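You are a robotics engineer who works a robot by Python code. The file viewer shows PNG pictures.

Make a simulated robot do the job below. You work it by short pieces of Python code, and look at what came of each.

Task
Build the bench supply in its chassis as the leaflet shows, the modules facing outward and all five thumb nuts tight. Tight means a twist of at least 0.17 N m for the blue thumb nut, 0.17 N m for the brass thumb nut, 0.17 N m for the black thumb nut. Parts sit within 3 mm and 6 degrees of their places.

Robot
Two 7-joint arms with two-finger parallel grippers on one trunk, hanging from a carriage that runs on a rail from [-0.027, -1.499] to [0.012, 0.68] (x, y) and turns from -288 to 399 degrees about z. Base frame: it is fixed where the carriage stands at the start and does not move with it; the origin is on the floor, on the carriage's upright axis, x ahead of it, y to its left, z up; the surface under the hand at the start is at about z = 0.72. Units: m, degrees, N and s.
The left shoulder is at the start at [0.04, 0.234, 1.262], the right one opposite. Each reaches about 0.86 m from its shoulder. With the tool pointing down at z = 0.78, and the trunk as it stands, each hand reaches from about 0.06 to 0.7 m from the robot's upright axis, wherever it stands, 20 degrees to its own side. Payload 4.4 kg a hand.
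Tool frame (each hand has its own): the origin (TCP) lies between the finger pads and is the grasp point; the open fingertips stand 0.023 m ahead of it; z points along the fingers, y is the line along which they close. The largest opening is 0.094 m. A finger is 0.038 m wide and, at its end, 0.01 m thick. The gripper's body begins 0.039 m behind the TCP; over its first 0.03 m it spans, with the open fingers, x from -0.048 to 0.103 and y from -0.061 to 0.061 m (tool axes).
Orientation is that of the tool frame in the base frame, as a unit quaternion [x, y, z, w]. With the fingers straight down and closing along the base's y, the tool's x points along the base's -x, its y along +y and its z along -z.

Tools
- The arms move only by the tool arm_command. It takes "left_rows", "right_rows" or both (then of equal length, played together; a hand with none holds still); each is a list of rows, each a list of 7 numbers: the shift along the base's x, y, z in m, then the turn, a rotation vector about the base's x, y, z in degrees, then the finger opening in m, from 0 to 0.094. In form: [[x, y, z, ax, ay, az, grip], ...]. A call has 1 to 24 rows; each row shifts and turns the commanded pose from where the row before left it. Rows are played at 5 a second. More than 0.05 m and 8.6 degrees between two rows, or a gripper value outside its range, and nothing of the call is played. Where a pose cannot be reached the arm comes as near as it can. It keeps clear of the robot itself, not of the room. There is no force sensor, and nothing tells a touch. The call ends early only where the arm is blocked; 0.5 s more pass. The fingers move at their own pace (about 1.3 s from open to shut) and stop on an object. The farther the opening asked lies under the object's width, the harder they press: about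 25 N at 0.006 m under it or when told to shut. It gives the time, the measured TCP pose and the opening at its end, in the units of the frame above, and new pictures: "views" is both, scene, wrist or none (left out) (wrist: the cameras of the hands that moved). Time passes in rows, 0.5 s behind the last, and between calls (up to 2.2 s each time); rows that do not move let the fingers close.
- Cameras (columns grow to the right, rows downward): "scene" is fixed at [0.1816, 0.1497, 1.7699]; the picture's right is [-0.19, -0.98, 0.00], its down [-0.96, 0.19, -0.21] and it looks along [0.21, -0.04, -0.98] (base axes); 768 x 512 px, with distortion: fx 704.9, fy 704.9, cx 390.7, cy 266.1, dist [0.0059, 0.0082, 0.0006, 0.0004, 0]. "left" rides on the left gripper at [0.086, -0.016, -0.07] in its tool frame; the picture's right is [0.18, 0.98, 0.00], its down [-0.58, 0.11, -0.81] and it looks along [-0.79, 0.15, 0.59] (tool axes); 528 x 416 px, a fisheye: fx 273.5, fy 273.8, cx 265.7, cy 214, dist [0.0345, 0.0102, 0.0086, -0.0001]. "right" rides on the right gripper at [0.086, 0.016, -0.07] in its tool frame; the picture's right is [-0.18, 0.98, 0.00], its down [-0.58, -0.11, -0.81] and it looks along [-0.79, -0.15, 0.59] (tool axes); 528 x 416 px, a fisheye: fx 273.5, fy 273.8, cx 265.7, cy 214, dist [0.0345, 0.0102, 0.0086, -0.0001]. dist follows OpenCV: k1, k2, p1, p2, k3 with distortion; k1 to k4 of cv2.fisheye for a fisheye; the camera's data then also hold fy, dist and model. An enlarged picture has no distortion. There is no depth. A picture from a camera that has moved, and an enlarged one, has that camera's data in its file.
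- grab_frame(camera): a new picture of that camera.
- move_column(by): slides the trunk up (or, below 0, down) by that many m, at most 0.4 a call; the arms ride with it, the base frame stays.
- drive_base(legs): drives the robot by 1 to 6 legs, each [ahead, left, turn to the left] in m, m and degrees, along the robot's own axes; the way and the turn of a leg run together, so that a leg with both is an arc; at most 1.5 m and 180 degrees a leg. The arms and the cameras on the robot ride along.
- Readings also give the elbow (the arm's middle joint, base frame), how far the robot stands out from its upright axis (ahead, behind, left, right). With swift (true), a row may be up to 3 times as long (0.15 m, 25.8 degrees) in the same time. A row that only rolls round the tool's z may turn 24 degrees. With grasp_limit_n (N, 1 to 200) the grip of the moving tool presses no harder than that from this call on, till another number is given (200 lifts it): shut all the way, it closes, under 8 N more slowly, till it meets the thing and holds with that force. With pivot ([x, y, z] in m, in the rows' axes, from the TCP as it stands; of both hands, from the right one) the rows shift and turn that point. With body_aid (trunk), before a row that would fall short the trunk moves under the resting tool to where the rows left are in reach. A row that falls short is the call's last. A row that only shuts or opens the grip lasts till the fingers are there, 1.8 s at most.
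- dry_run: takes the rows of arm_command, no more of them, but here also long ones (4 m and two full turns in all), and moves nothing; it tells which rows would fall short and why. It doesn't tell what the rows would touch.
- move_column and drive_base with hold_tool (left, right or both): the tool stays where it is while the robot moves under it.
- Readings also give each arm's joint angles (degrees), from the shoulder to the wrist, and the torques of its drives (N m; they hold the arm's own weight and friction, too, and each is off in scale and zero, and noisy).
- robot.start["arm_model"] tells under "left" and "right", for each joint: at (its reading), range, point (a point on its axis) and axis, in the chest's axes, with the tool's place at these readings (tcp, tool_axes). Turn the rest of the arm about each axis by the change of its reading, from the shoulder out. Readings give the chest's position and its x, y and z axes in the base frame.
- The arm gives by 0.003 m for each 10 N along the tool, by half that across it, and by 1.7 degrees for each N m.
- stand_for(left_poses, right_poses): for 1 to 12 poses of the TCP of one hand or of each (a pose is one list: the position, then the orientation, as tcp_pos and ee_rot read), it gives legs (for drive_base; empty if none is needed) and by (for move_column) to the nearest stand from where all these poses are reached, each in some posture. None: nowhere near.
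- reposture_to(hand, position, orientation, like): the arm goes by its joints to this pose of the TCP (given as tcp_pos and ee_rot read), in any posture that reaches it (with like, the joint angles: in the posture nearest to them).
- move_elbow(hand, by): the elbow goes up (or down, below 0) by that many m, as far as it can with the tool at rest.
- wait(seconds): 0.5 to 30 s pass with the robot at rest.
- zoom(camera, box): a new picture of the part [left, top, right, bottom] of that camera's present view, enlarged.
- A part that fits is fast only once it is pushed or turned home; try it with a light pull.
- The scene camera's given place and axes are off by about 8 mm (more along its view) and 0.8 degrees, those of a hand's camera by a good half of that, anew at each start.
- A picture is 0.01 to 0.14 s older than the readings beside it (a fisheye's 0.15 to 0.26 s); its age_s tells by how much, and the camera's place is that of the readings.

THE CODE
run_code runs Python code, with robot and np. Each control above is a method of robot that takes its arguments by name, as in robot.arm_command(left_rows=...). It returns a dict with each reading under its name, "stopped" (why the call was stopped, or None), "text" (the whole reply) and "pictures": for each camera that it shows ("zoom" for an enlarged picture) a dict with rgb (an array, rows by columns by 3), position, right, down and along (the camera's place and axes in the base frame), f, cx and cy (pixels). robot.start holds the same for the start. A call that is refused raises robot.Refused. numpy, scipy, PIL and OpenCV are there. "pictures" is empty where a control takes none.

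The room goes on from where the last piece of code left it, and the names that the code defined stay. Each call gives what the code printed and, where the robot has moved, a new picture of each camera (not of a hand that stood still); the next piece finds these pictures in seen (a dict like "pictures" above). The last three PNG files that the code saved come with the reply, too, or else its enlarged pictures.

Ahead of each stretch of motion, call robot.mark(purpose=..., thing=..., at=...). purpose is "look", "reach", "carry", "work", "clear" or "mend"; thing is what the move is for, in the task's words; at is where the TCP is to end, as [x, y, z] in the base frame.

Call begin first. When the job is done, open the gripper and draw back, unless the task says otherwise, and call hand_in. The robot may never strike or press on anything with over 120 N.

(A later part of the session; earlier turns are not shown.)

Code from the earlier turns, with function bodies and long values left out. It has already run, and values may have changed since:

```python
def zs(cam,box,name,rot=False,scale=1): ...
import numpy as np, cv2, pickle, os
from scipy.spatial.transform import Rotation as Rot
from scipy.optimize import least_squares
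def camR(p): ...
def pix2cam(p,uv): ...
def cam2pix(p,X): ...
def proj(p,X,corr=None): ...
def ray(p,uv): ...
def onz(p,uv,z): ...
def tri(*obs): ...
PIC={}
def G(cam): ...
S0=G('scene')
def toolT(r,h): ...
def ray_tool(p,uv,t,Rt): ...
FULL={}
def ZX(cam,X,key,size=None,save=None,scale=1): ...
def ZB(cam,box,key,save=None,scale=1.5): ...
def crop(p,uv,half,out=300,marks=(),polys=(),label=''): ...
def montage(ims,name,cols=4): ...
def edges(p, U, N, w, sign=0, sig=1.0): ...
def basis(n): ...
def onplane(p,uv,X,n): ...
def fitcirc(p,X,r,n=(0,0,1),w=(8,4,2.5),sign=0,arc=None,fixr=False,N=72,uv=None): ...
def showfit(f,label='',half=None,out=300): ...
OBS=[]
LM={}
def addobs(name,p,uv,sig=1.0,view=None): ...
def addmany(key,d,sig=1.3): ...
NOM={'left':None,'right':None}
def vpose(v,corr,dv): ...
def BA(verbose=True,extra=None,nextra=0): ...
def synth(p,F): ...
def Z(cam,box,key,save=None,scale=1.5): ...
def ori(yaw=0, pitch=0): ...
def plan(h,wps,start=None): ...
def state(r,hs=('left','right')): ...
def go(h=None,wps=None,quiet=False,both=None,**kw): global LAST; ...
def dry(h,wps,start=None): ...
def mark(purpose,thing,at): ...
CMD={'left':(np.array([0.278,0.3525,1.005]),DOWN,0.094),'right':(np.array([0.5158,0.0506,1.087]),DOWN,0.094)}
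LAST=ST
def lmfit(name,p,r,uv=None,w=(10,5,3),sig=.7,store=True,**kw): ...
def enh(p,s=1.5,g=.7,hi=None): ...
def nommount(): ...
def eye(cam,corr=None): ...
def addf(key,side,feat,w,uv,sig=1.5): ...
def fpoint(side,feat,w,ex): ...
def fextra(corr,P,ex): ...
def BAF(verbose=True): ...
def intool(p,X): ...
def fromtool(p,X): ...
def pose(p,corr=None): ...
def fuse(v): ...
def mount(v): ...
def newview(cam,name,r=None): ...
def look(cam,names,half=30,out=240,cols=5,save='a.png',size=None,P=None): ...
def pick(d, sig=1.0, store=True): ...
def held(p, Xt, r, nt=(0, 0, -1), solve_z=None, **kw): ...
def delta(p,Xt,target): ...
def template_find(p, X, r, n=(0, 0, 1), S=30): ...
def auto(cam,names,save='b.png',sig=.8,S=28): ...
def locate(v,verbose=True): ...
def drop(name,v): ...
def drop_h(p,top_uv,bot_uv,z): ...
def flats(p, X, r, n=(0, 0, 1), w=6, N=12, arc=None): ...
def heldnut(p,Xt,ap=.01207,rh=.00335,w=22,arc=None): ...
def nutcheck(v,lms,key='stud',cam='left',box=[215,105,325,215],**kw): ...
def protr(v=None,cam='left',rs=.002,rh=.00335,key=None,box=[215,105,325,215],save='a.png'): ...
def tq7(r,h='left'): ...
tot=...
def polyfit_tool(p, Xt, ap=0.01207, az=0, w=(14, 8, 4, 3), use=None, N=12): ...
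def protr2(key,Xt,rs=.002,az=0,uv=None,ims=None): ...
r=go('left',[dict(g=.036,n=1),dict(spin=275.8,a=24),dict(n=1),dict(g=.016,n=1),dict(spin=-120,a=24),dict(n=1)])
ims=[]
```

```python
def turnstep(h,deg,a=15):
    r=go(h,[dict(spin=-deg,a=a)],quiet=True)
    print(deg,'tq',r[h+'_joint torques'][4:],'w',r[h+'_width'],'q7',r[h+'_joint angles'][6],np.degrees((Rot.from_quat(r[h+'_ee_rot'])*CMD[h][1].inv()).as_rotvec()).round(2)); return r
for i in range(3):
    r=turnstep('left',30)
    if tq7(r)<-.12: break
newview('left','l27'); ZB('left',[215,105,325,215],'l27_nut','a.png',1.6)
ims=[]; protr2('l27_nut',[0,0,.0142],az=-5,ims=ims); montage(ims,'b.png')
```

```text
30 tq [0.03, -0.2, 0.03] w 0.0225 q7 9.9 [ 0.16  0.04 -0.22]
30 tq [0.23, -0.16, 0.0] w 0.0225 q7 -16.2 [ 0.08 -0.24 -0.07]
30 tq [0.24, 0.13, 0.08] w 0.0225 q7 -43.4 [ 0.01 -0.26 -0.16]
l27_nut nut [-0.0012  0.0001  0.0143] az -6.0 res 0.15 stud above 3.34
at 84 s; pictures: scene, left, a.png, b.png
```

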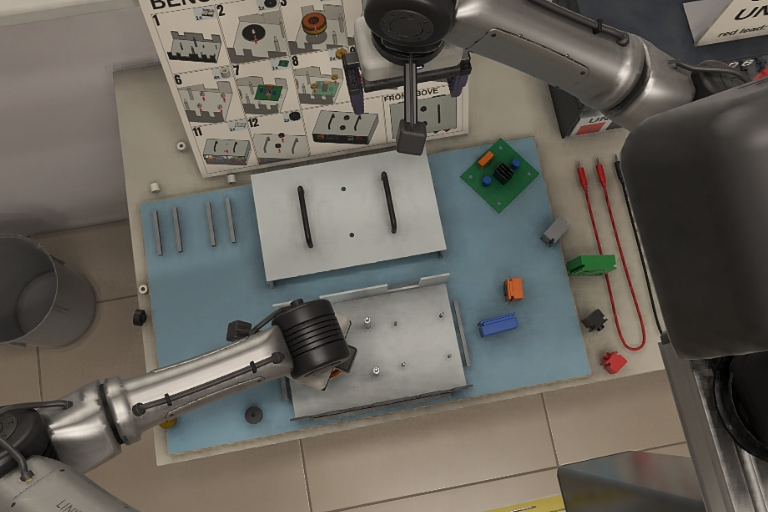

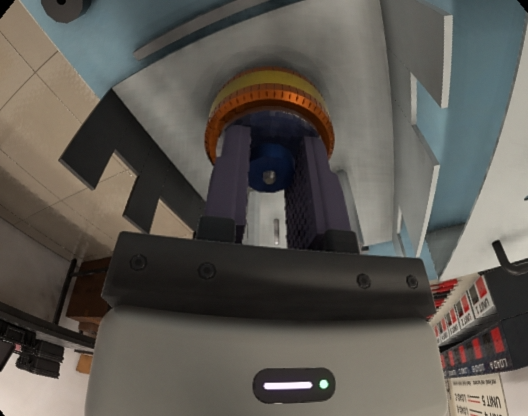

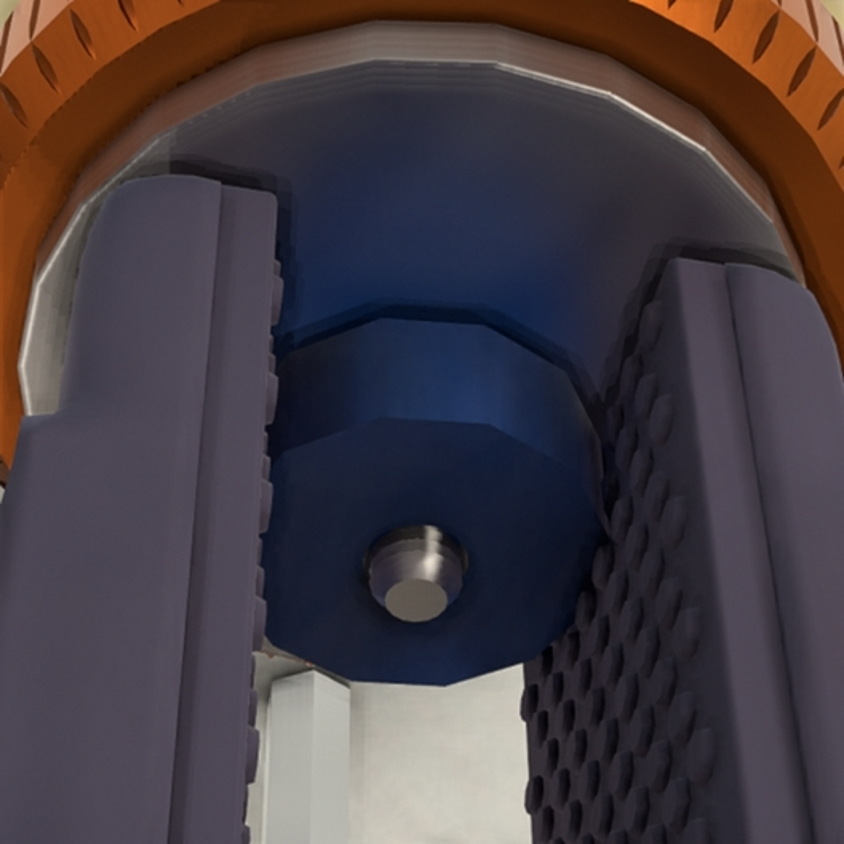

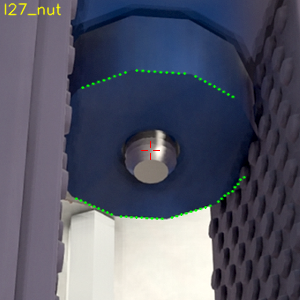

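```python
r=turnstep('left',60,20)
if tq7(r)>-.1: r=turnstep('left',30)
newview('left','l28'); ZB('left',[215,105,325,215],'l28_nut','a.png',1.6)
ims=[]; protr2('l28_nut',[-.001,0,.0142],az=-5,ims=ims); montage(ims,'b.png')
```

```text
60 tq [0.14, -0.05, 0.13] w 0.0225 q7 -97.5 [-0.12 -0.11 -0.09]
30 tq [0.19, -0.08, 0.15] w 0.0225 q7 -123.7 [-0.25 -0.05 -0.21]
l28_nut nut [-0.0011  0.0001  0.0143] az -5.8 res 0.15 stud above 3.56
at 86 s; pictures: scene, left, a.png, b.png
```

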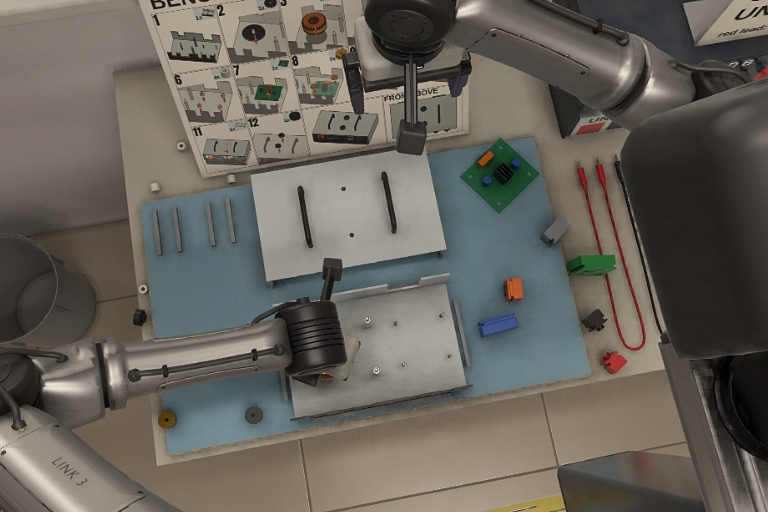

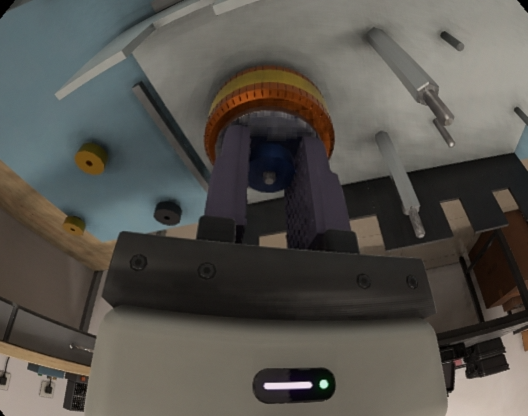

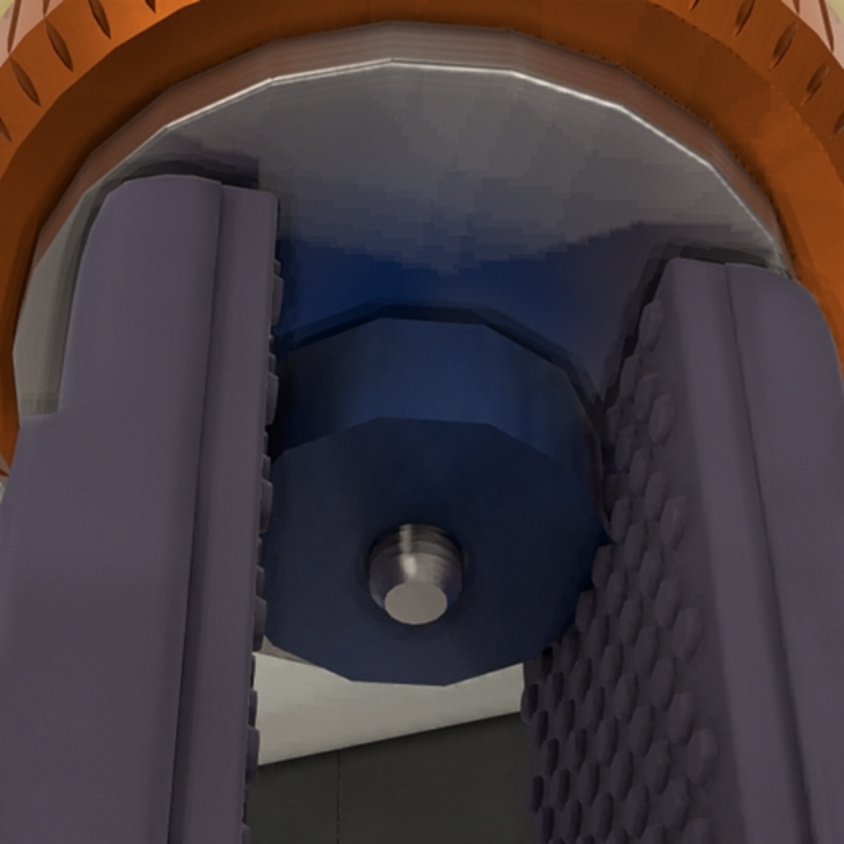

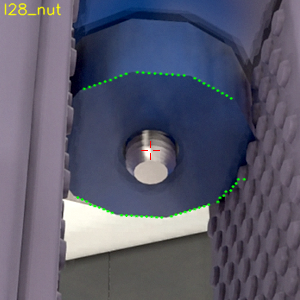

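```python
r=go('left',[dict(g=.036,n=1),dict(spin=300,a=24),dict(n=1),dict(g=.016,n=1),dict(spin=-60,a=20)],quiet=True); print(r['left_joint torques'],r['left_width'])
for i in range(2):
    if tq7(r)<-.12: break
    r=turnstep('left',45)
newview('left','l29'); ZB('left',[215,105,325,215],'l29_nut','a.png',1.6)
ims=[]; protr2('l29_nut',[-.001,0,.0145],az=-5,ims=ims); montage(ims,'b.png')
```

```text
[8.72, 7.02, 4.4, 5.17, 0.4, -0.39, -0.01] 0.0236
45 tq [-0.19, -0.23, 0.1] w 0.0236 q7 49.7 [ 0.13  0.1  -0.29]
45 tq [-0.21, -0.22, 0.1] w 0.0236 q7 10.5 [ 0.    0.   -0.22]
l29_nut nut [-0.0006  0.0001  0.0156] az -5.3 res 0.12 stud above 4.01
at 93 s; pictures: scene, left, a.png, b.png
```

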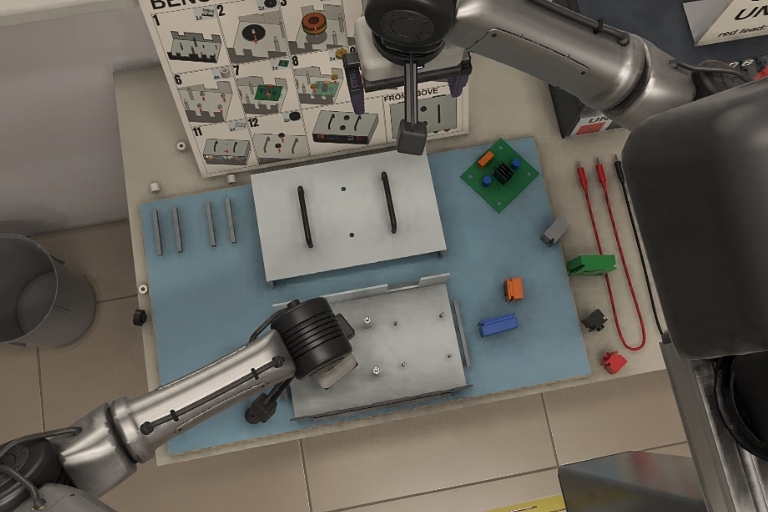

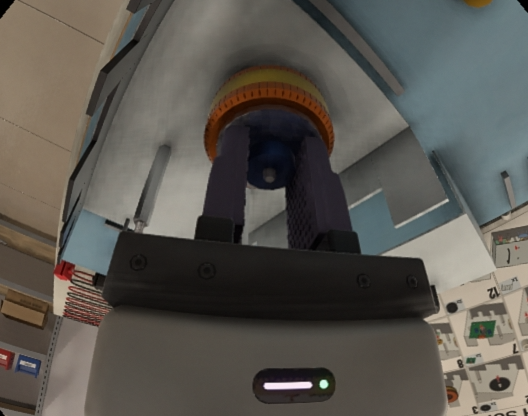

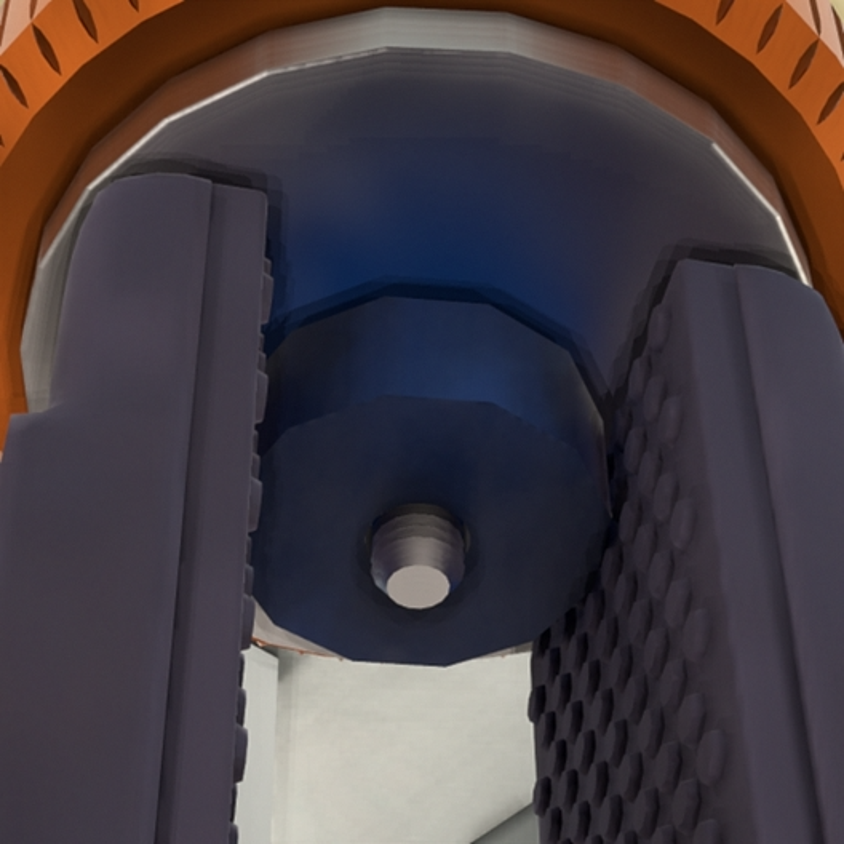

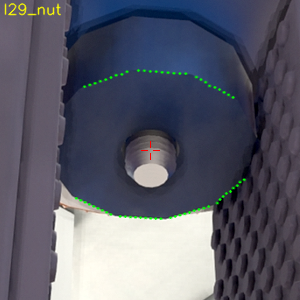

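```python
for i in range(3):
    r=turnstep('left',45)
    if tq7(r)<-.1: break
newview('left','l30'); ZB('left',[215,105,325,215],'l30_nut','a.png',1.6)
ims=[]; protr2('l30_nut',[-.001,0,.0155],az=-5,ims=ims); montage(ims,'b.png')
```

```text
45 tq [-0.06, -0.16, -0.05] w 0.0236 q7 -29.8 [-0.16  0.02  0.05]
45 tq [0.34, 0.15, -0.13] w 0.0237 q7 -70.2 [ 0.11  0.03 -0.03]
l30_nut nut [-0.0024  0.0001  0.016 ] az 6.7 res 0.08 stud above 4.16
at 96 s; pictures: scene, left, a.png, b.png
```

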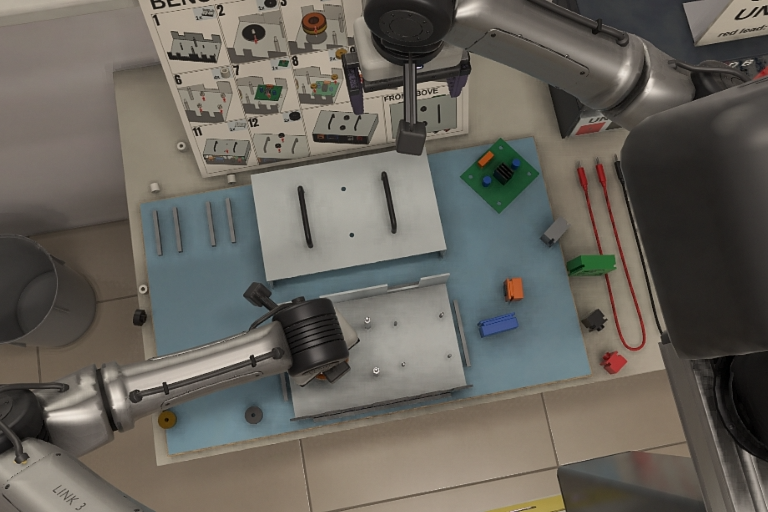

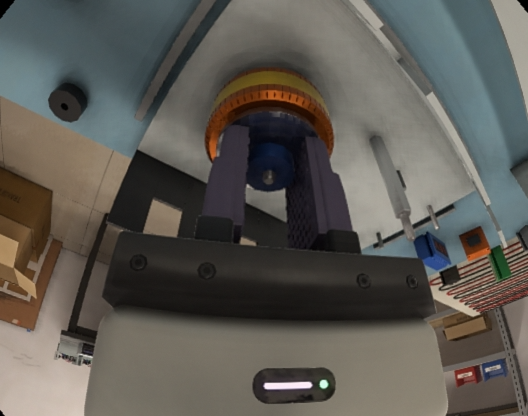

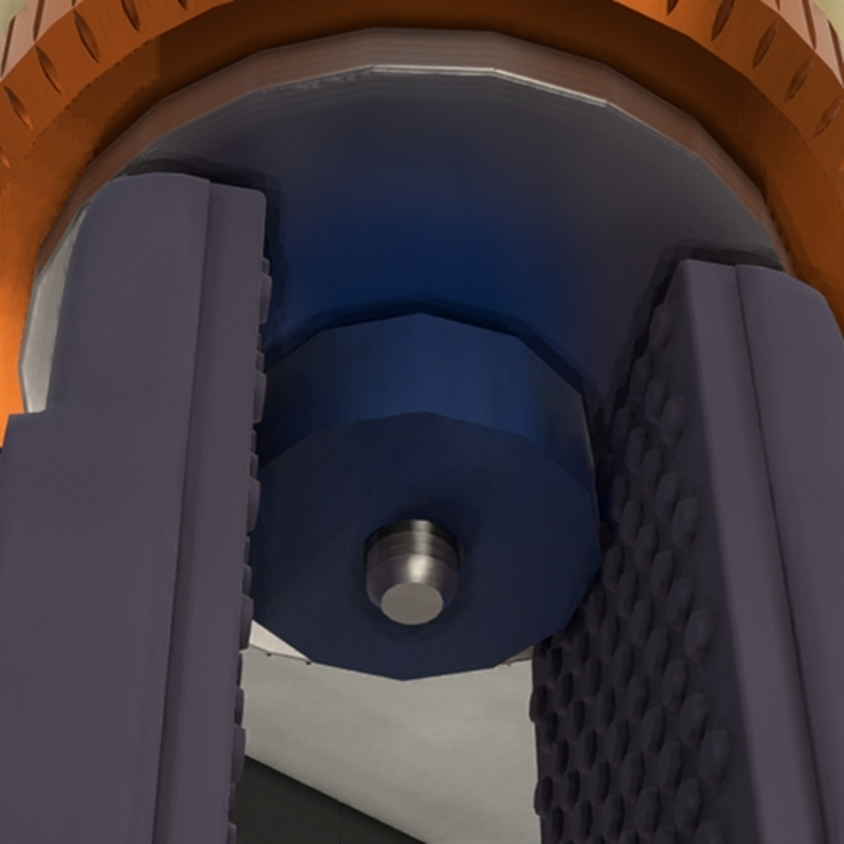

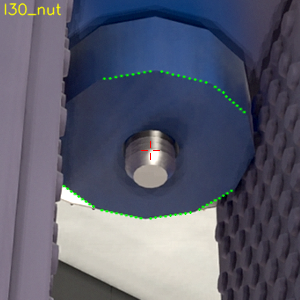

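```python
ims=[];azs=6.7
for i in range(3):
    r=turnstep('left',10,5)
    newview('left','l31_%d'%i); ZB('left',[215,105,325,215],'l31_%d'%i,None,1.6)
    p=PIC['l31_%d'%i]; fs=[polyfit_tool(p,[-.0024,0,.016],az=a,use=[11,0,1,5,6,7,4]) for a in (-10,0,10)]; f=min(fs,key=lambda f:f['res'])
    protr2('l31_%d'%i,f['t'],az=f['az'],ims=ims)
montage(ims,'b.png')
```

```text
10 tq [0.17, -0.35, 0.03] w 0.0227 q7 -79.2 [ 0.    0.   -0.08]
l31_0 nut [-0.0013  0.0002  0.0162] az -3.5 res 0.15 stud above 4.16
10 tq [0.0, 0.03, -0.34] w 0.0227 q7 -87.6 [0.   0.   0.58]
l31_1 nut [-0.0019  0.0002  0.0162] az -8.4 res 0.09 stud above 4.16
10 tq [-0.03, 0.22, -0.39] w 0.0227 q7 -96.5 [-0.12 -0.11  0.71]
l31_2 nut [-0.0016  0.0001  0.0162] az -10.7 res 0.14 stud above 4.16
at 98 s; pictures: scene, left, b.png
```

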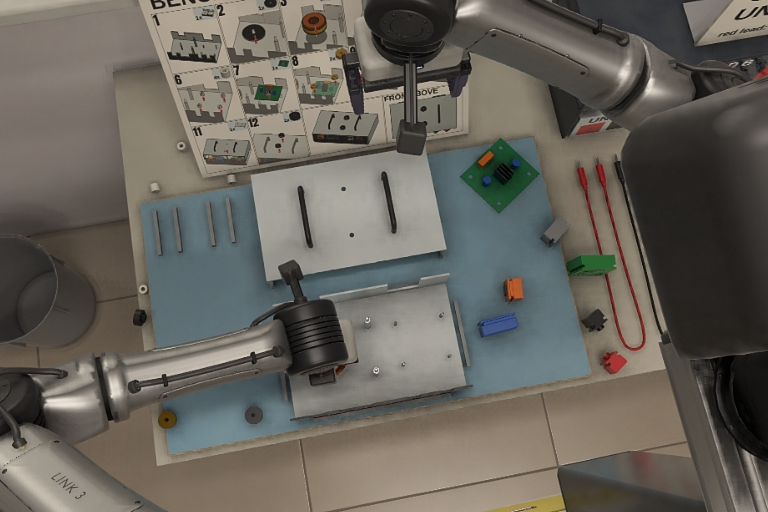

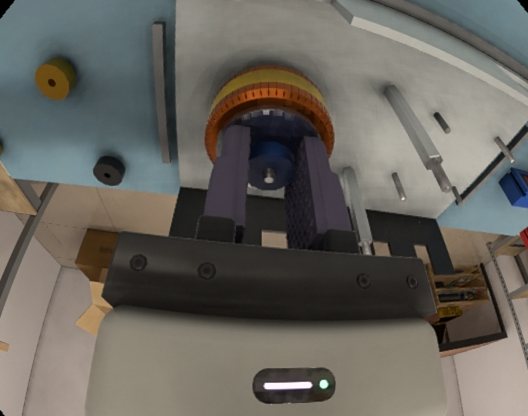

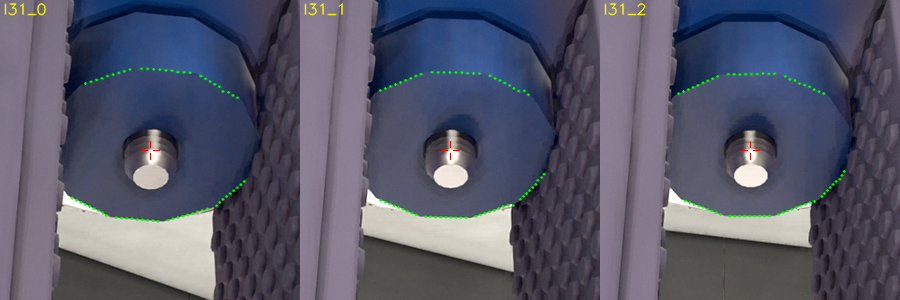

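```python
for v in ['l16','l17','l18','l19','l20']: OBS[:]=[o for o in OBS if o[1]!=v]
sd=BAF()
for k in ['sp1','sp4','matRL','matRR','lfBL','lfBLi','lfBRi','lfX','lf1112','lfNut','lidRL','lidFL']: print(k,LM[k])
p=PIC['l1_sp']; A,h=drop_h(p,(200,716),(208,646),LM['sp1'][2]); print('spacer height',h,A)
ZB('scene',[135,120,263,205],'s_sp','a.png',1.8)
ZB('scene',[105,0,255,150],'s_leaf','b.png',1.5)
```

```text
scene mm [ 3.2071  0.6393 10.0293] deg [0.1409 1.0384 0.2526] sd [1.82 1.89 1.31] [0.11 0.1  0.06]
left mm [-1.5729  1.0126 -5.4452] deg [-0.2626 -0.0225 -0.0687] sd [0.16 0.35 0.44] [0.06 0.06 0.04]
right mm [-0.4232  1.1978  7.2807] deg [0.0186 0.0161 0.2292] sd [1.47 1.45 1.31] [0.22 0.14 0.13]
rms 0.5750142794658439 bad [('matRL', 'l1', np.float64(1.7)), ('barLi', 'l0', np.float64(1.6)), ('blue', 'l0', np.float64(1.3)), ('lidFL', 'l0', np.float64(1.3)), ('flRR', 'l0', np.float64(1.3)), ('wRLi', 'l0', np.float64(1.2))] ex [ 0.0002 -0.0002 -0.0001  0.0001  0.0009  0.0003  0.0018 -0.0006 -0.0068]
sp1 [0.6513 0.3626 0.7297]
sp4 [0.4389 0.4492 0.7296]
matRL [0.5727 0.4391 0.728 ]
matRR [ 0.5606 -0.1788  0.728 ]
lfBL [0.5954 0.3392 0.723 ]
lfBLi [0.5981 0.3298 0.7302]
lfBRi [ 0.5902 -0.0703  0.7302]
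lfX [0.6398 0.2496 0.805 ]
lf1112 [0.5967 0.2506 0.7297]
lfNut [0.6116 0.2145 0.7564]
lidRL [0.5602 0.2586 0.7892]
lidFL [0.4007 0.2617 0.7891]
spacer height 0.011031980546630349 [0.644  0.3634 0.7297]
at 98 s; pictures: a.png, b.png
```

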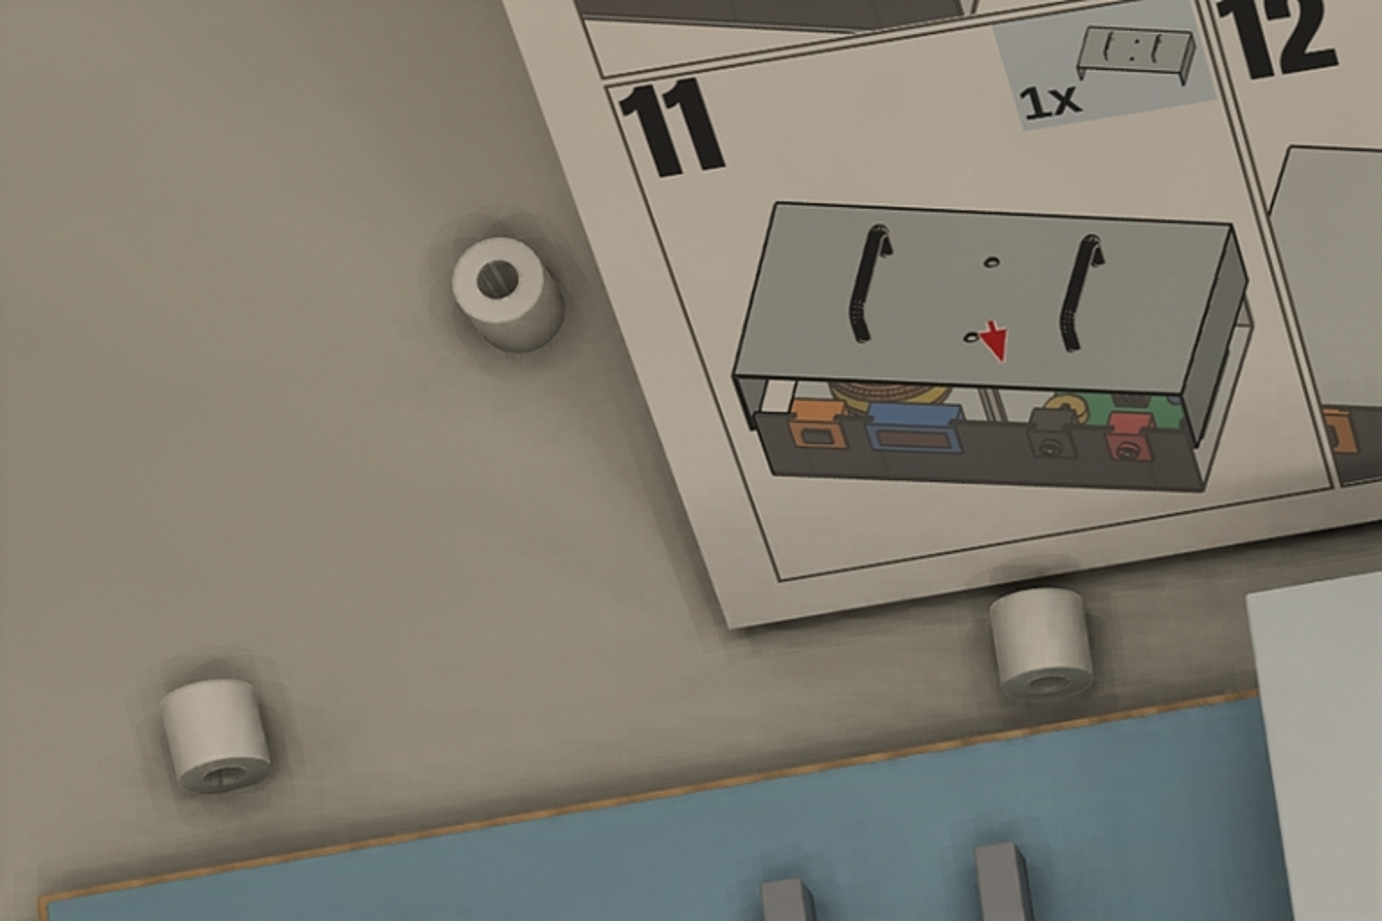

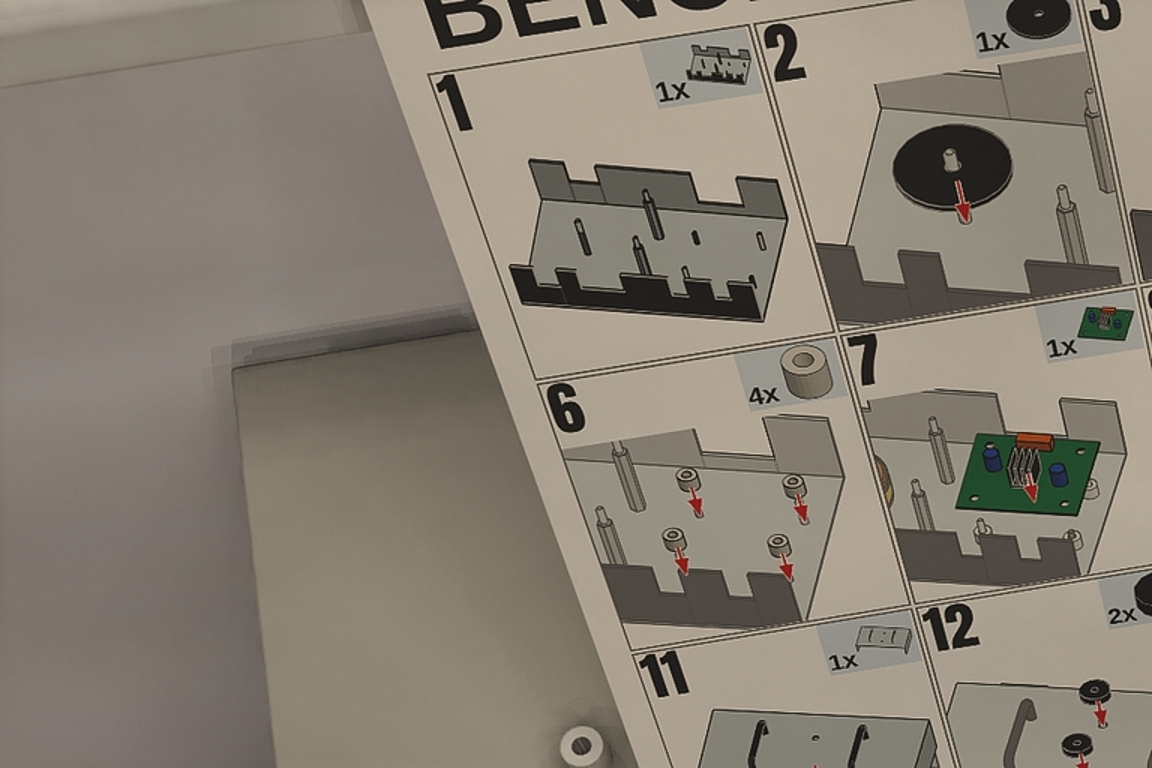

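```python
def cyl_outline(p,C,ax,r,L,N=36):
    a,b,n=basis(ax); o=pose(p)[0]; P=[];T=[]
    v=o-C; vp=v-n*(v@n); e1=vp/np.linalg.norm(vp); e2=np.cross(n,e1); ph=np.arccos(r/np.linalg.norm(vp))
    for s in (-1,1):
        c=C+s*n*L/2; vis=(o-c)@(s*n)>0
        for t in (np.linspace(-np.pi,np.pi,N,endpoint=False) if vis else np.linspace(-ph,ph,N//2)):
            P.append(c+r*(np.cos(t)*e1+np.sin(t)*e2)); T.append(-np.sin(t)*e1+np.cos(t)*e2)
        for u in np.linspace(-.4,.4,8): P.append(C+u*L*n+r*(np.cos(ph)*e1+s*np.sin(ph)*e2)); T.append(n)
    return np.array(P),np.array(T)
def modelfit(pics,model,x0,w=(12,6,3),prior=None):
    x=np.array(x0,float)
    for ww in w:
        data=[]
        for p in pics:
            P,T=model(p,x); U=proj(p,P); Tp=proj(p,P+1e-5*T)-U; Nn=np.c_[Tp[:,1],-Tp[:,0]]; Nn/=np.linalg.norm(Nn,axis=1)[:,None]+1e-12
            E,g=edges(p,U,Nn,ww); data.append((E,Nn,np.clip(g/(np.percentile(g,50)+1e-6),0,1)))
        def f(x):
            r=[wt*((proj(p,model(p,x)[0])-E)*Nn).sum(1) for p,(E,Nn,wt) in zip(pics,data)]
            if prior: r.append(prior(x))
            return np.concatenate(r)
        s=least_squares(f,x,loss='cauchy',f_scale=max(.7,ww/5),x_scale='jac'); x=s.x
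    return x,np.median(abs(s.fun))
def showmodel(p,model,x,label='',out=300):
    U=proj(p,model(p,x)[0]); c=(U.max(0)+U.min(0))/2; return crop(p,c,.65*(U.max(0)-U.min(0)).max(),out,[],[U],label)
lying=lambda p,x:cyl_outline(p,x[:3]/1000,[np.cos(np.radians(x[3])),np.sin(np.radians(x[3])),0],x[4]/1000,x[5]/1000)
ims=[];SP={}
for n,uv,keys in [('sp2',(216,730),['s_sp','l1_sp','l2_sp2']),('sp3',(1041,638),['s_sp','l9_sp3','l1_disc'])]:
    C=onz(PIC['s_sp'],uv,.7245); pics=[PIC[k] for k in keys]
    x,res=modelfit(pics,lying,np.r_[C*1000,-3,6.45,12],w=(14,8,4,3)); SP[n]=x; print(n,x,res); ims+=[showmodel(p,lying,x,n) for p in pics]
stand=lambda p,x:cyl_outline(p,x[:3]/1000,[0,0,1],x[3]/1000,x[4]/1000)
pics=[PIC[k] for k in ['s_sp','l1_sp','l9_sp1']]; x,res=modelfit(pics,stand,np.r_[LM['sp1']*1000-[0,0,6],6.45,12],w=(8,4,3)); print('sp1',x,res); ims+=[showmodel(p,stand,x,'sp1') for p in pics]
montage(ims,'a.png',3)
p=PIC['s_sp']; print('board rear edge',onz(p,[(40,897),(650,790),(1255,688)],.728))
print('rail ends',onz(p,[(762,882),(803,878),(976,848),(1014,843)],.7376))
p=PIC['s1_bk2']; print('board left edge',onz(p,[(425,95),(502,760)],.728),'table edge',onz(p,[(315,10),(401,760)],.718))
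```

```text
sp2 [593.1173 412.5539 723.7722   4.6688   6.4648  11.9774] 0.4377483813234434
sp3 [583.7365 295.9877 723.8446  -0.748    6.4768  12.024 ] 0.2762120712759455
sp1 [650.8413 362.5342 724.0424   6.4506  11.8986] 0.24560931874306347
board rear edge [[0.5728 0.4386 0.728 ]
 [0.5716 0.3527 0.728 ]
 [0.5697 0.2668 0.728 ]]
rail ends [[0.5516 0.3374 0.7376]
 [0.551  0.3318 0.7376]
 [0.5506 0.3075 0.7376]
 [0.5503 0.3022 0.7376]]
board left edge [[0.4509 0.4416 0.728 ]
 [0.34   0.4438 0.728 ]] table edge [[0.4715 0.4605 0.718 ]
 [0.3448 0.4627 0.718 ]]
at 98 s; pictures: a.png
```

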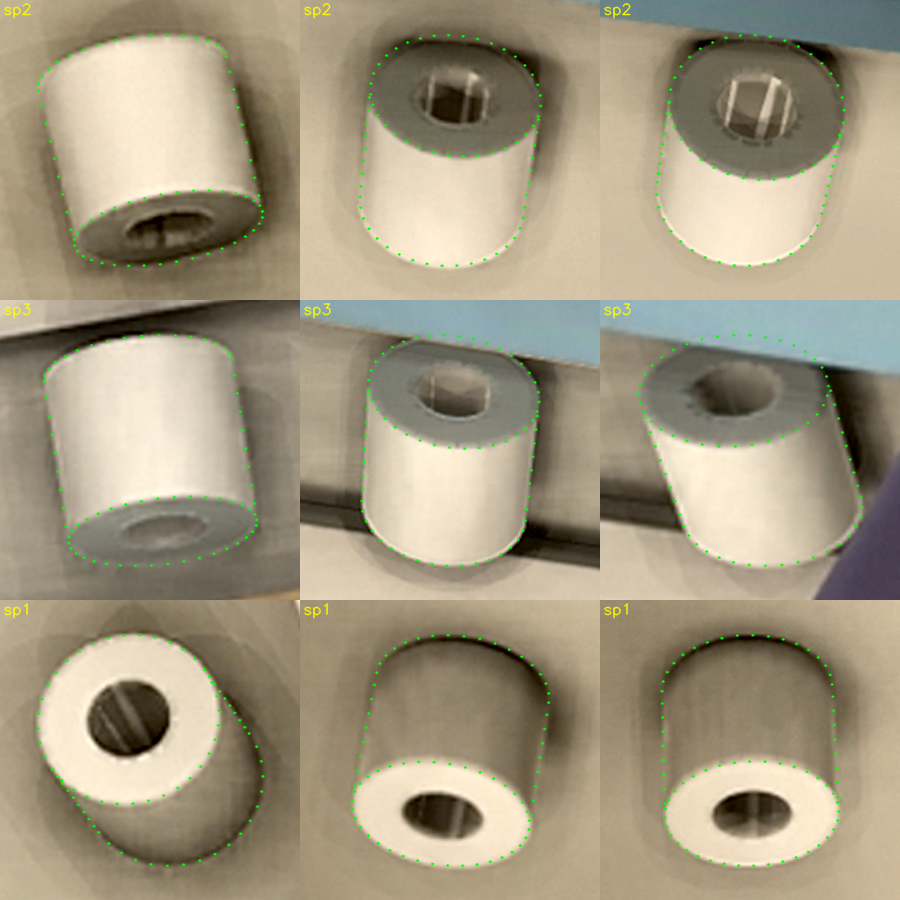

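```python
F=FULL['left']; e,Re=eye('left')
def tool_on(p,uv,ax,val):
    e,Re=eye(p['cam']); d=pix2cam(p,uv)@Re.T; return e+d*((val-e[ax])/d[:,ax])[:,None]
print('bar lower edge',tool_on(F,[(118,233),(424,258)],2,-.039))
B=tool_on(F,[(118,233),(424,258)],2,-.039); hx=B[:,0].mean()
print('bar upper edge',tool_on(F,[(104,304),(435,313)],0,hx))
print('white',tool_on(F,[(100,320),(437,330),(88,400),(443,400)],0,hx))
print('finger bracket',tool_on(F,[(203,217),(236,219),(197,238)],0,.0225))
p=ZB('scene',[335,0,485,160],'s_rh','a.png',1.6)
def box_edges(c,h,R=np.eye(3),n=12):
    P=[]
    for ax in range(3):
        for s1 in(-1,1):
            for s2 in(-1,1):
                q=np.zeros((n,3));q[:,ax]=np.linspace(-1,1,n);q[:,(ax+1)%3]=s1;q[:,(ax+2)%3]=s2;P.append(q*h)
    return np.vstack(P)@R.T+c
t,Rt=toolT(LAST,'right'); print(t)
p=ZB('scene',[225,260,400,400],'s_lh','b.png',1.5)
```

```text
bar lower edge [[ 0.025  -0.0474 -0.039 ]
 [ 0.0267  0.0463 -0.039 ]]
bar upper edge [[ 0.0259 -0.0454 -0.0591]
 [ 0.0259  0.0455 -0.0576]]
white [[ 0.0259 -0.0454 -0.0631]
 [ 0.0259  0.0448 -0.0629]
 [ 0.0259 -0.0447 -0.0814]
 [ 0.0259  0.0422 -0.083 ]]
finger bracket [[ 0.0225 -0.0248 -0.0288]
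 [ 0.0225 -0.015  -0.0282]
 [ 0.0225 -0.0255 -0.0361]]
[0.515 0.051 1.087]
at 98 s; pictures: a.png, b.png
```

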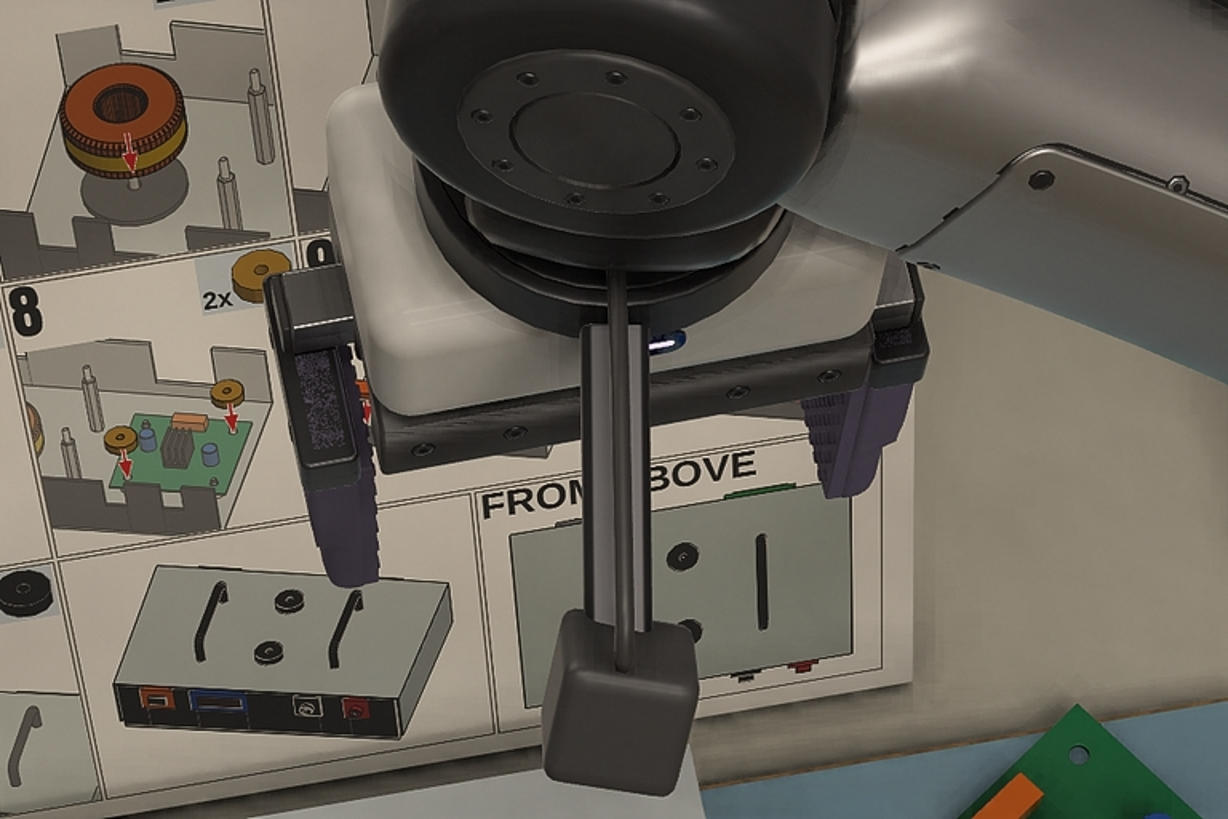

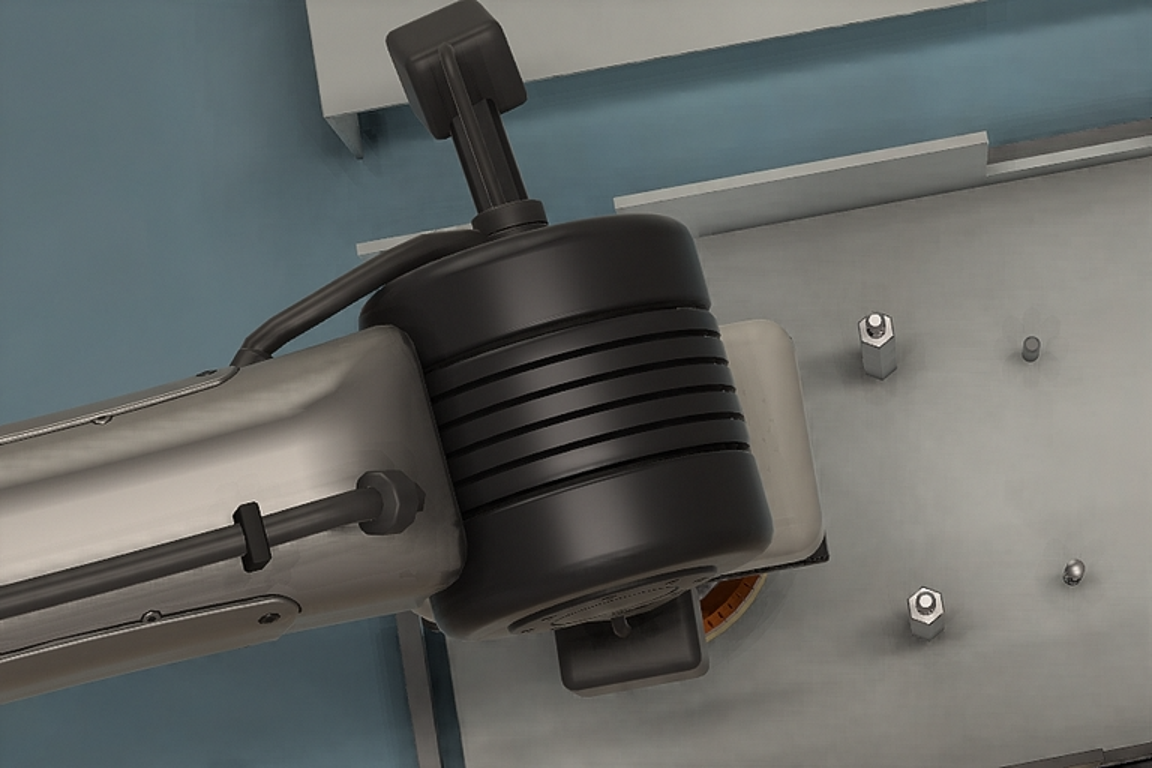

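```python
t,Rt=toolT(LAST,'left'); t=np.array([.2864,.2035,.801])+Rt@np.array([.0016,0,0])
for z in (.84,.87): print((onz(PIC['s_lh'],[(565,688),(708,668),(700,592),(556,630)],z)-t)@Rt)
print((onz(PIC['s_lh'],[(386,35),(478,2),(526,90),(435,138)],.885)-t)@Rt)
lib5=r'''
def box_surf(lo,hi,step=.003):
    lo,hi=np.minimum(lo,hi),np.maximum(lo,hi); g=[np.linspace(a,b,max(2,int(np.ceil((b-a)/step))+1)) for a,b in zip(lo,hi)]
    P=np.stack(np.meshgrid(*g,indexing='ij'),-1).reshape(-1,3); return P[(np.isclose(P,lo)|np.isclose(P,hi)).any(1)]
_HC={}
def hand_pts(h,w):
    k=(h,round(w,4))
    if k in _HC: return _HC[k]
    s=-1 if h=='left' else 1; parts={}
    F=[]
    for sd in (1,-1):
        F+=[box_surf([-.019,sd*w/2,.0240],[.019,sd*(w/2+.010),.002],.0015),box_surf([-.019,sd*w/2,.002],[.019,sd*(w/2+.014),-.026],.002),box_surf([-.023,sd*(w/2+.002),-.026],[.023,sd*(w/2+.0145),-.039],.003)]
    parts['finger']=np.vstack(F)
    parts['body']=np.vstack([box_surf([-.027,-.047,-.039],[.027,.047,-.095]),box_surf([-.048,-.02,-.039],[-.027,.02,-.08])])
    cam=box_surf([-.014,-.014,-.026],[.014,.014,.002],.004)@NOM[h][1].T+NOM[h][0]+[.003,0,-.002]
    parts['cam']=np.vstack([cam,box_surf([.03,s*.002,-.075],[.09,s*.024,-.10],.005)])
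    u=np.random.RandomState(0).randn(500,3);u/=np.linalg.norm(u,axis=1)[:,None]
    parts['wrist']=np.vstack([u*.056+[0,0,-.162],np.c_[.036*np.cos(np.arange(240)*.7),.036*np.sin(np.arange(240)*.7),np.linspace(-.095,-.13,240)]])
    _HC[k]=parts; return parts
def sd_box(P,c,hs,R=None):
    q=np.abs((P-c)@R if R is not None else P-c)-hs
    return np.linalg.norm(np.maximum(q,0),axis=1)+np.minimum(q.max(1),0)
def sd_cyl(P,c,r,z0,z1):
    q=np.c_[np.hypot(P[:,0]-c[0],P[:,1]-c[1])-r,np.abs(P[:,2]-(z0+z1)/2)-(z1-z0)/2]
    return np.linalg.norm(np.maximum(q,0),axis=1)+np.minimum(q.max(1),0)
Rz=lambda a:Rot.from_euler('z',a,degrees=True).as_matrix()
ENV={}
def ebox(name,c,hs,yaw=0,R=None):
    c=np.array(c,float);hs=np.array(hs,float);R=Rz(yaw) if R is None else R; ENV[name]=lambda P:sd_box(P,c,hs,R)
def ecyl(name,c,r,z0,z1):
    c=np.array(c,float); ENV[name]=lambda P:sd_cyl(P,c,r,z0,z1)
def clear(h,p,R,w,skip=(),only=None,top=4,extra=None):
    out=[]; Rm=R.as_matrix(); parts=dict(hand_pts(h,w))
    if extra is not None: parts['load']=extra
    for pn,P in parts.items():
        W=P@Rm.T+p
        for en,f in ENV.items():
            if en in skip or (only and en not in only): continue
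            out.append((round(float(f(W).min())*1000,1),pn,en))
    return sorted(out)[:top]
def sweep(h,wps,start=None,skip=(),extra=None,top=5,w=None):
    rows,_=plan(h,wps,start); p,R,g=start or CMD[h]; best={}
    for i,r in enumerate(rows):
        for k in (0,1):
            p=p+np.array(r[:3])/2; R=Rot.from_rotvec(np.radians(r[3:6])/2)*R
            for d,pn,en in clear(h,p,R,w or r[6],skip,top=99,extra=extra):
                if d<best.get((pn,en),(1e9,))[0]: best[(pn,en)]=(d,i)
    print(sorted([(v[0],k[0],k[1],v[1]) for k,v in best.items()])[:top],'rows',len(rows))
'''
open('lib5.py','w').write(lib5); exec(lib5)
YAW=np.degrees(np.arctan2(-(LM['wRLi']-LM['wRRi'])[0],(LM['wRLi']-LM['wRRi'])[1])); print('chassis yaw',YAW)
RC=Rz(YAW); OC=(LM['flRL']+LM['flRR'])/2-RC@[.077,0,0]; print('chassis centre',OC)
toC=lambda X:(np.array(X)-OC)@RC
frC=lambda X:OC+np.array(X)@RC.T
for k in ['stud','post1','post2','s_rl','s_rr','s_fl','s_fr','flRL','wRLo','gyLi','gyRi','gnLi','wRRi']: print(k,(toC(LM[k])*1000).round(1))
ZW=LM['wRLi'][2]
for key,d in [('l15_fw1',{'orRo':(240,909),'orRi':(224,899),'buLo':(399,804),'buLi':(383,793),'buRo':(851,508),'buRi':(836,491)}),('l15_fw2',{'bkLo':(505,890),'bkRo':(643,799),'bkRi':(639,788),'rdLo':(955,595),'rdLi':(955,579)})]:
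    for k,uv in d.items(): LM[k]=onz(PIC[key],uv,ZW); addobs(k,PIC[key],uv,1.5); print(k,(toC(LM[k])*1000).round(1))
```

```text
[[-0.0452 -0.0184 -0.0391]
 [-0.0465  0.0153 -0.0391]
 [-0.0287  0.0163 -0.039 ]
 [-0.0315 -0.0184 -0.0391]]
[[-0.047  -0.0158 -0.0691]
 [-0.0483  0.0168 -0.0691]
 [-0.0311  0.0178 -0.069 ]
 [-0.0338 -0.0158 -0.0691]]
[[ 0.1064 -0.0323 -0.0838]
 [ 0.1105 -0.0102 -0.0838]
 [ 0.088  -0.0024 -0.0838]
 [ 0.0805 -0.0247 -0.0839]]
chassis yaw -1.1332358757874663
chassis centre [0.2831 0.1355 0.7324]
stud [ 2.1 67.8 56.6]
post1 [34.9 -0.2 78.8]
post2 [-34.9  -0.2  78.6]
s_rl [ 30.1 -40.1  18.6]
s_rr [  29.9 -107.8   25.6]
s_fl [-29.8 -40.   25.5]
s_fr [ -30.  -107.2   18.6]
flRL [ 77.  124.5   0. ]
wRLo [ 79.9 124.6  62.8]
gyLi [77.  90.4 62.8]
gyRi [77.  59.2 62.8]
gnLi [ 77.  -36.4  62.8]
wRRi [  77.  -124.6   62.8]
orRo [-79.5  78.   62.8]
orRi [-76.6  77.8  62.8]
buLo [-79.4  57.1  62.8]
buLi [-76.6  57.   62.8]
buRo [-79.4  12.2  62.8]
buRi [-76.6  12.   62.8]
bkLo [-79.5 -36.5  62.8]
bkRo [-79.3 -53.7  62.8]
bkRi [-76.5 -53.6  62.8]
rdLo [-79.4 -81.5  62.8]
rdLi [-76.7 -81.4  62.8]
at 98 s; pictures: none, as the robot has not moved
```

```python
ZT=.7177; ZM=.7298
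ebox('table',[.47,-.14,ZT-.02],[.29,.60,.02],YAW)
BRL=np.array([.5728,.4388,0]); ebox('board',BRL+RC@[-.196,-.309,0]+[0,0,ZM-.01],[.196,.309,.01],YAW)
RL=RC@Rot.from_euler('y',-60,degrees=True).as_matrix()
ebox('leaflet',LM['lfBL']+RL@[.16,-.21,-.03],[.16,.21,.03],R=RL)
lidc=(LM['lidRL']+LM['lidFL'])/2+RC@[0,-.1285,0]; ebox('lid',[lidc[0],lidc[1],.7595],[.080,.1285,.030],YAW)
for n,uv in [('hL',[(301,187),(310,246)]),('hR',[(384,173),(394,231)])]:
    A=onz(dict(S0,view='s0'),uv,.815); print(n,A); ebox(n,np.r_[A.mean(0)[:2],.805],[.045,.005,.018],YAW)
for i,y in enumerate([.305,.3346]): ebox('rail%d'%i,[.516,y+.0007,.7335],[.036,.003,.0045],YAW)
for i,y in enumerate([.385,.418]): ebox('railb%d'%i,[.518,y,.7335],[.037,.003,.0045],YAW)
ebox('floor',frC([0,0,-.002]),[.08,.125,.002],YAW); ebox('rear',frC([.0785,0,.0314]),[.0015,.125,.0314],YAW); ebox('front',frC([-.078,0,.0314]),[.0015,.125,.0314],YAW)
for k in ('post1','post2'): ecyl(k,LM[k],.0028,.73,.811); ecyl(k+'b',LM[k],.0058,.73,.7975)
ecyl('toroid',LM['stud'],.0345,.73,.772); ecyl('bluenut',LM['stud'],.0125,.77,.789)
for k in ('s_rl','s_rr','s_fl','s_fr'): ecyl(k,LM[k],.0025,.73,LM[k][2])
for k in ('br1','br2','bk1'): ecyl(k,LM[k],.0127,.73,.7425)
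BK2=onz(PIC['s1_bk2'],(345,430),.731); print(BK2); ebox('bk2',BK2,[.0135,.009,.0135])
ecyl('sp4',LM['sp4'],.0065,ZT,.7297); ecyl('sp1',LM['sp1'],.0065,ZT,.7297)
for k in ('sp2','sp3'): ebox(k,SP[k][:3]/1000,[.006,.0065,.0065],SP[k][3])
print('sp1')
res=[]
C=np.r_[LM['sp1'][:2],ZT+.006]
for yaw in range(-180,181,15):
  for pitch in (-30,-20,-10,0,10,20,30,40):
    R=ori(yaw,pitch)
    for xs in (-.014,-.007,0,.007,.014):
        # lowest finger corner 2 mm above the table
        Rm=R.as_matrix(); low=min((Rm@[x,0,.024])[2] for x in(-.019,.019))
        z0=ZT+.002-low; zs=(C[2]-z0-Rm[2,0]*xs)/Rm[2,2]
        if zs>.0225: continue
        p=C-Rm@[xs,0,zs]; c=clear('left',p,R,.021,only=['leaflet','lid'],top=1)[0]
        res.append((c[0],yaw,pitch,xs,round(zs,4),c[1]))
for pt in (0,10,-10,20,-20,30,-30,40): print(sorted([r for r in res if r[2]==pt])[::-1][:3])
```

```text
hL [[0.5184 0.1892 0.815 ]
 [0.4319 0.1921 0.815 ]]
hR [[0.5158 0.0708 0.815 ]
 [0.4299 0.0742 0.815 ]]
[0.3976 0.4606 0.731 ]
sp1
[(-9.5, 60, 0, 0.014, np.float64(0.02), 'body'), (-9.6, -90, 0, -0.014, np.float64(0.02), 'body'), (-12.1, -75, 0, -0.014, np.float64(0.02), 'body')]
[(-9.8, 75, 10, -0.007, np.float64(0.0221), 'cam'), (-14.8, 75, 10, -0.014, np.float64(0.0208), 'body'), (-17.2, 150, 10, -0.007, np.float64(0.0221), 'body')]
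[(-17.2, -30, -10, 0.007, np.float64(0.0221), 'body'), (-18.2, -120, -10, 0.007, np.float64(0.0221), 'body'), (-18.5, -75, -10, 0.007, np.float64(0.0221), 'body')]
[(-9.9, 75, 20, -0.014, np.float64(0.0216), 'finger'), (-12.1, 150, 20, -0.014, np.float64(0.0216), 'body'), (-13.8, 60, 20, -0.014, np.float64(0.0216), 'body')]
[(-12.1, -30, -20, 0.014, np.float64(0.0216), 'body'), (-12.8, -75, -20, 0.014, np.float64(0.0216), 'body'), (-12.9, -90, -20, 0.014, np.float64(0.0216), 'body')]
[(-7.3, 150, 30, -0.014, np.float64(0.0223), 'finger'), (-8.0, 165, 30, -0.014, np.float64(0.0223), 'body'), (-8.8, 75, 30, -0.014, np.float64(0.0223), 'finger')]
[(-5.3, -90, -30, 0.014, np.float64(0.0223), 'finger'), (-7.3, -30, -30, 0.014, np.float64(0.0223), 'finger'), (-8.0, -15, -30, 0.014, np.float64(0.0223), 'body')]
[]
at 98 s; pictures: none, as the robot has not moved
```

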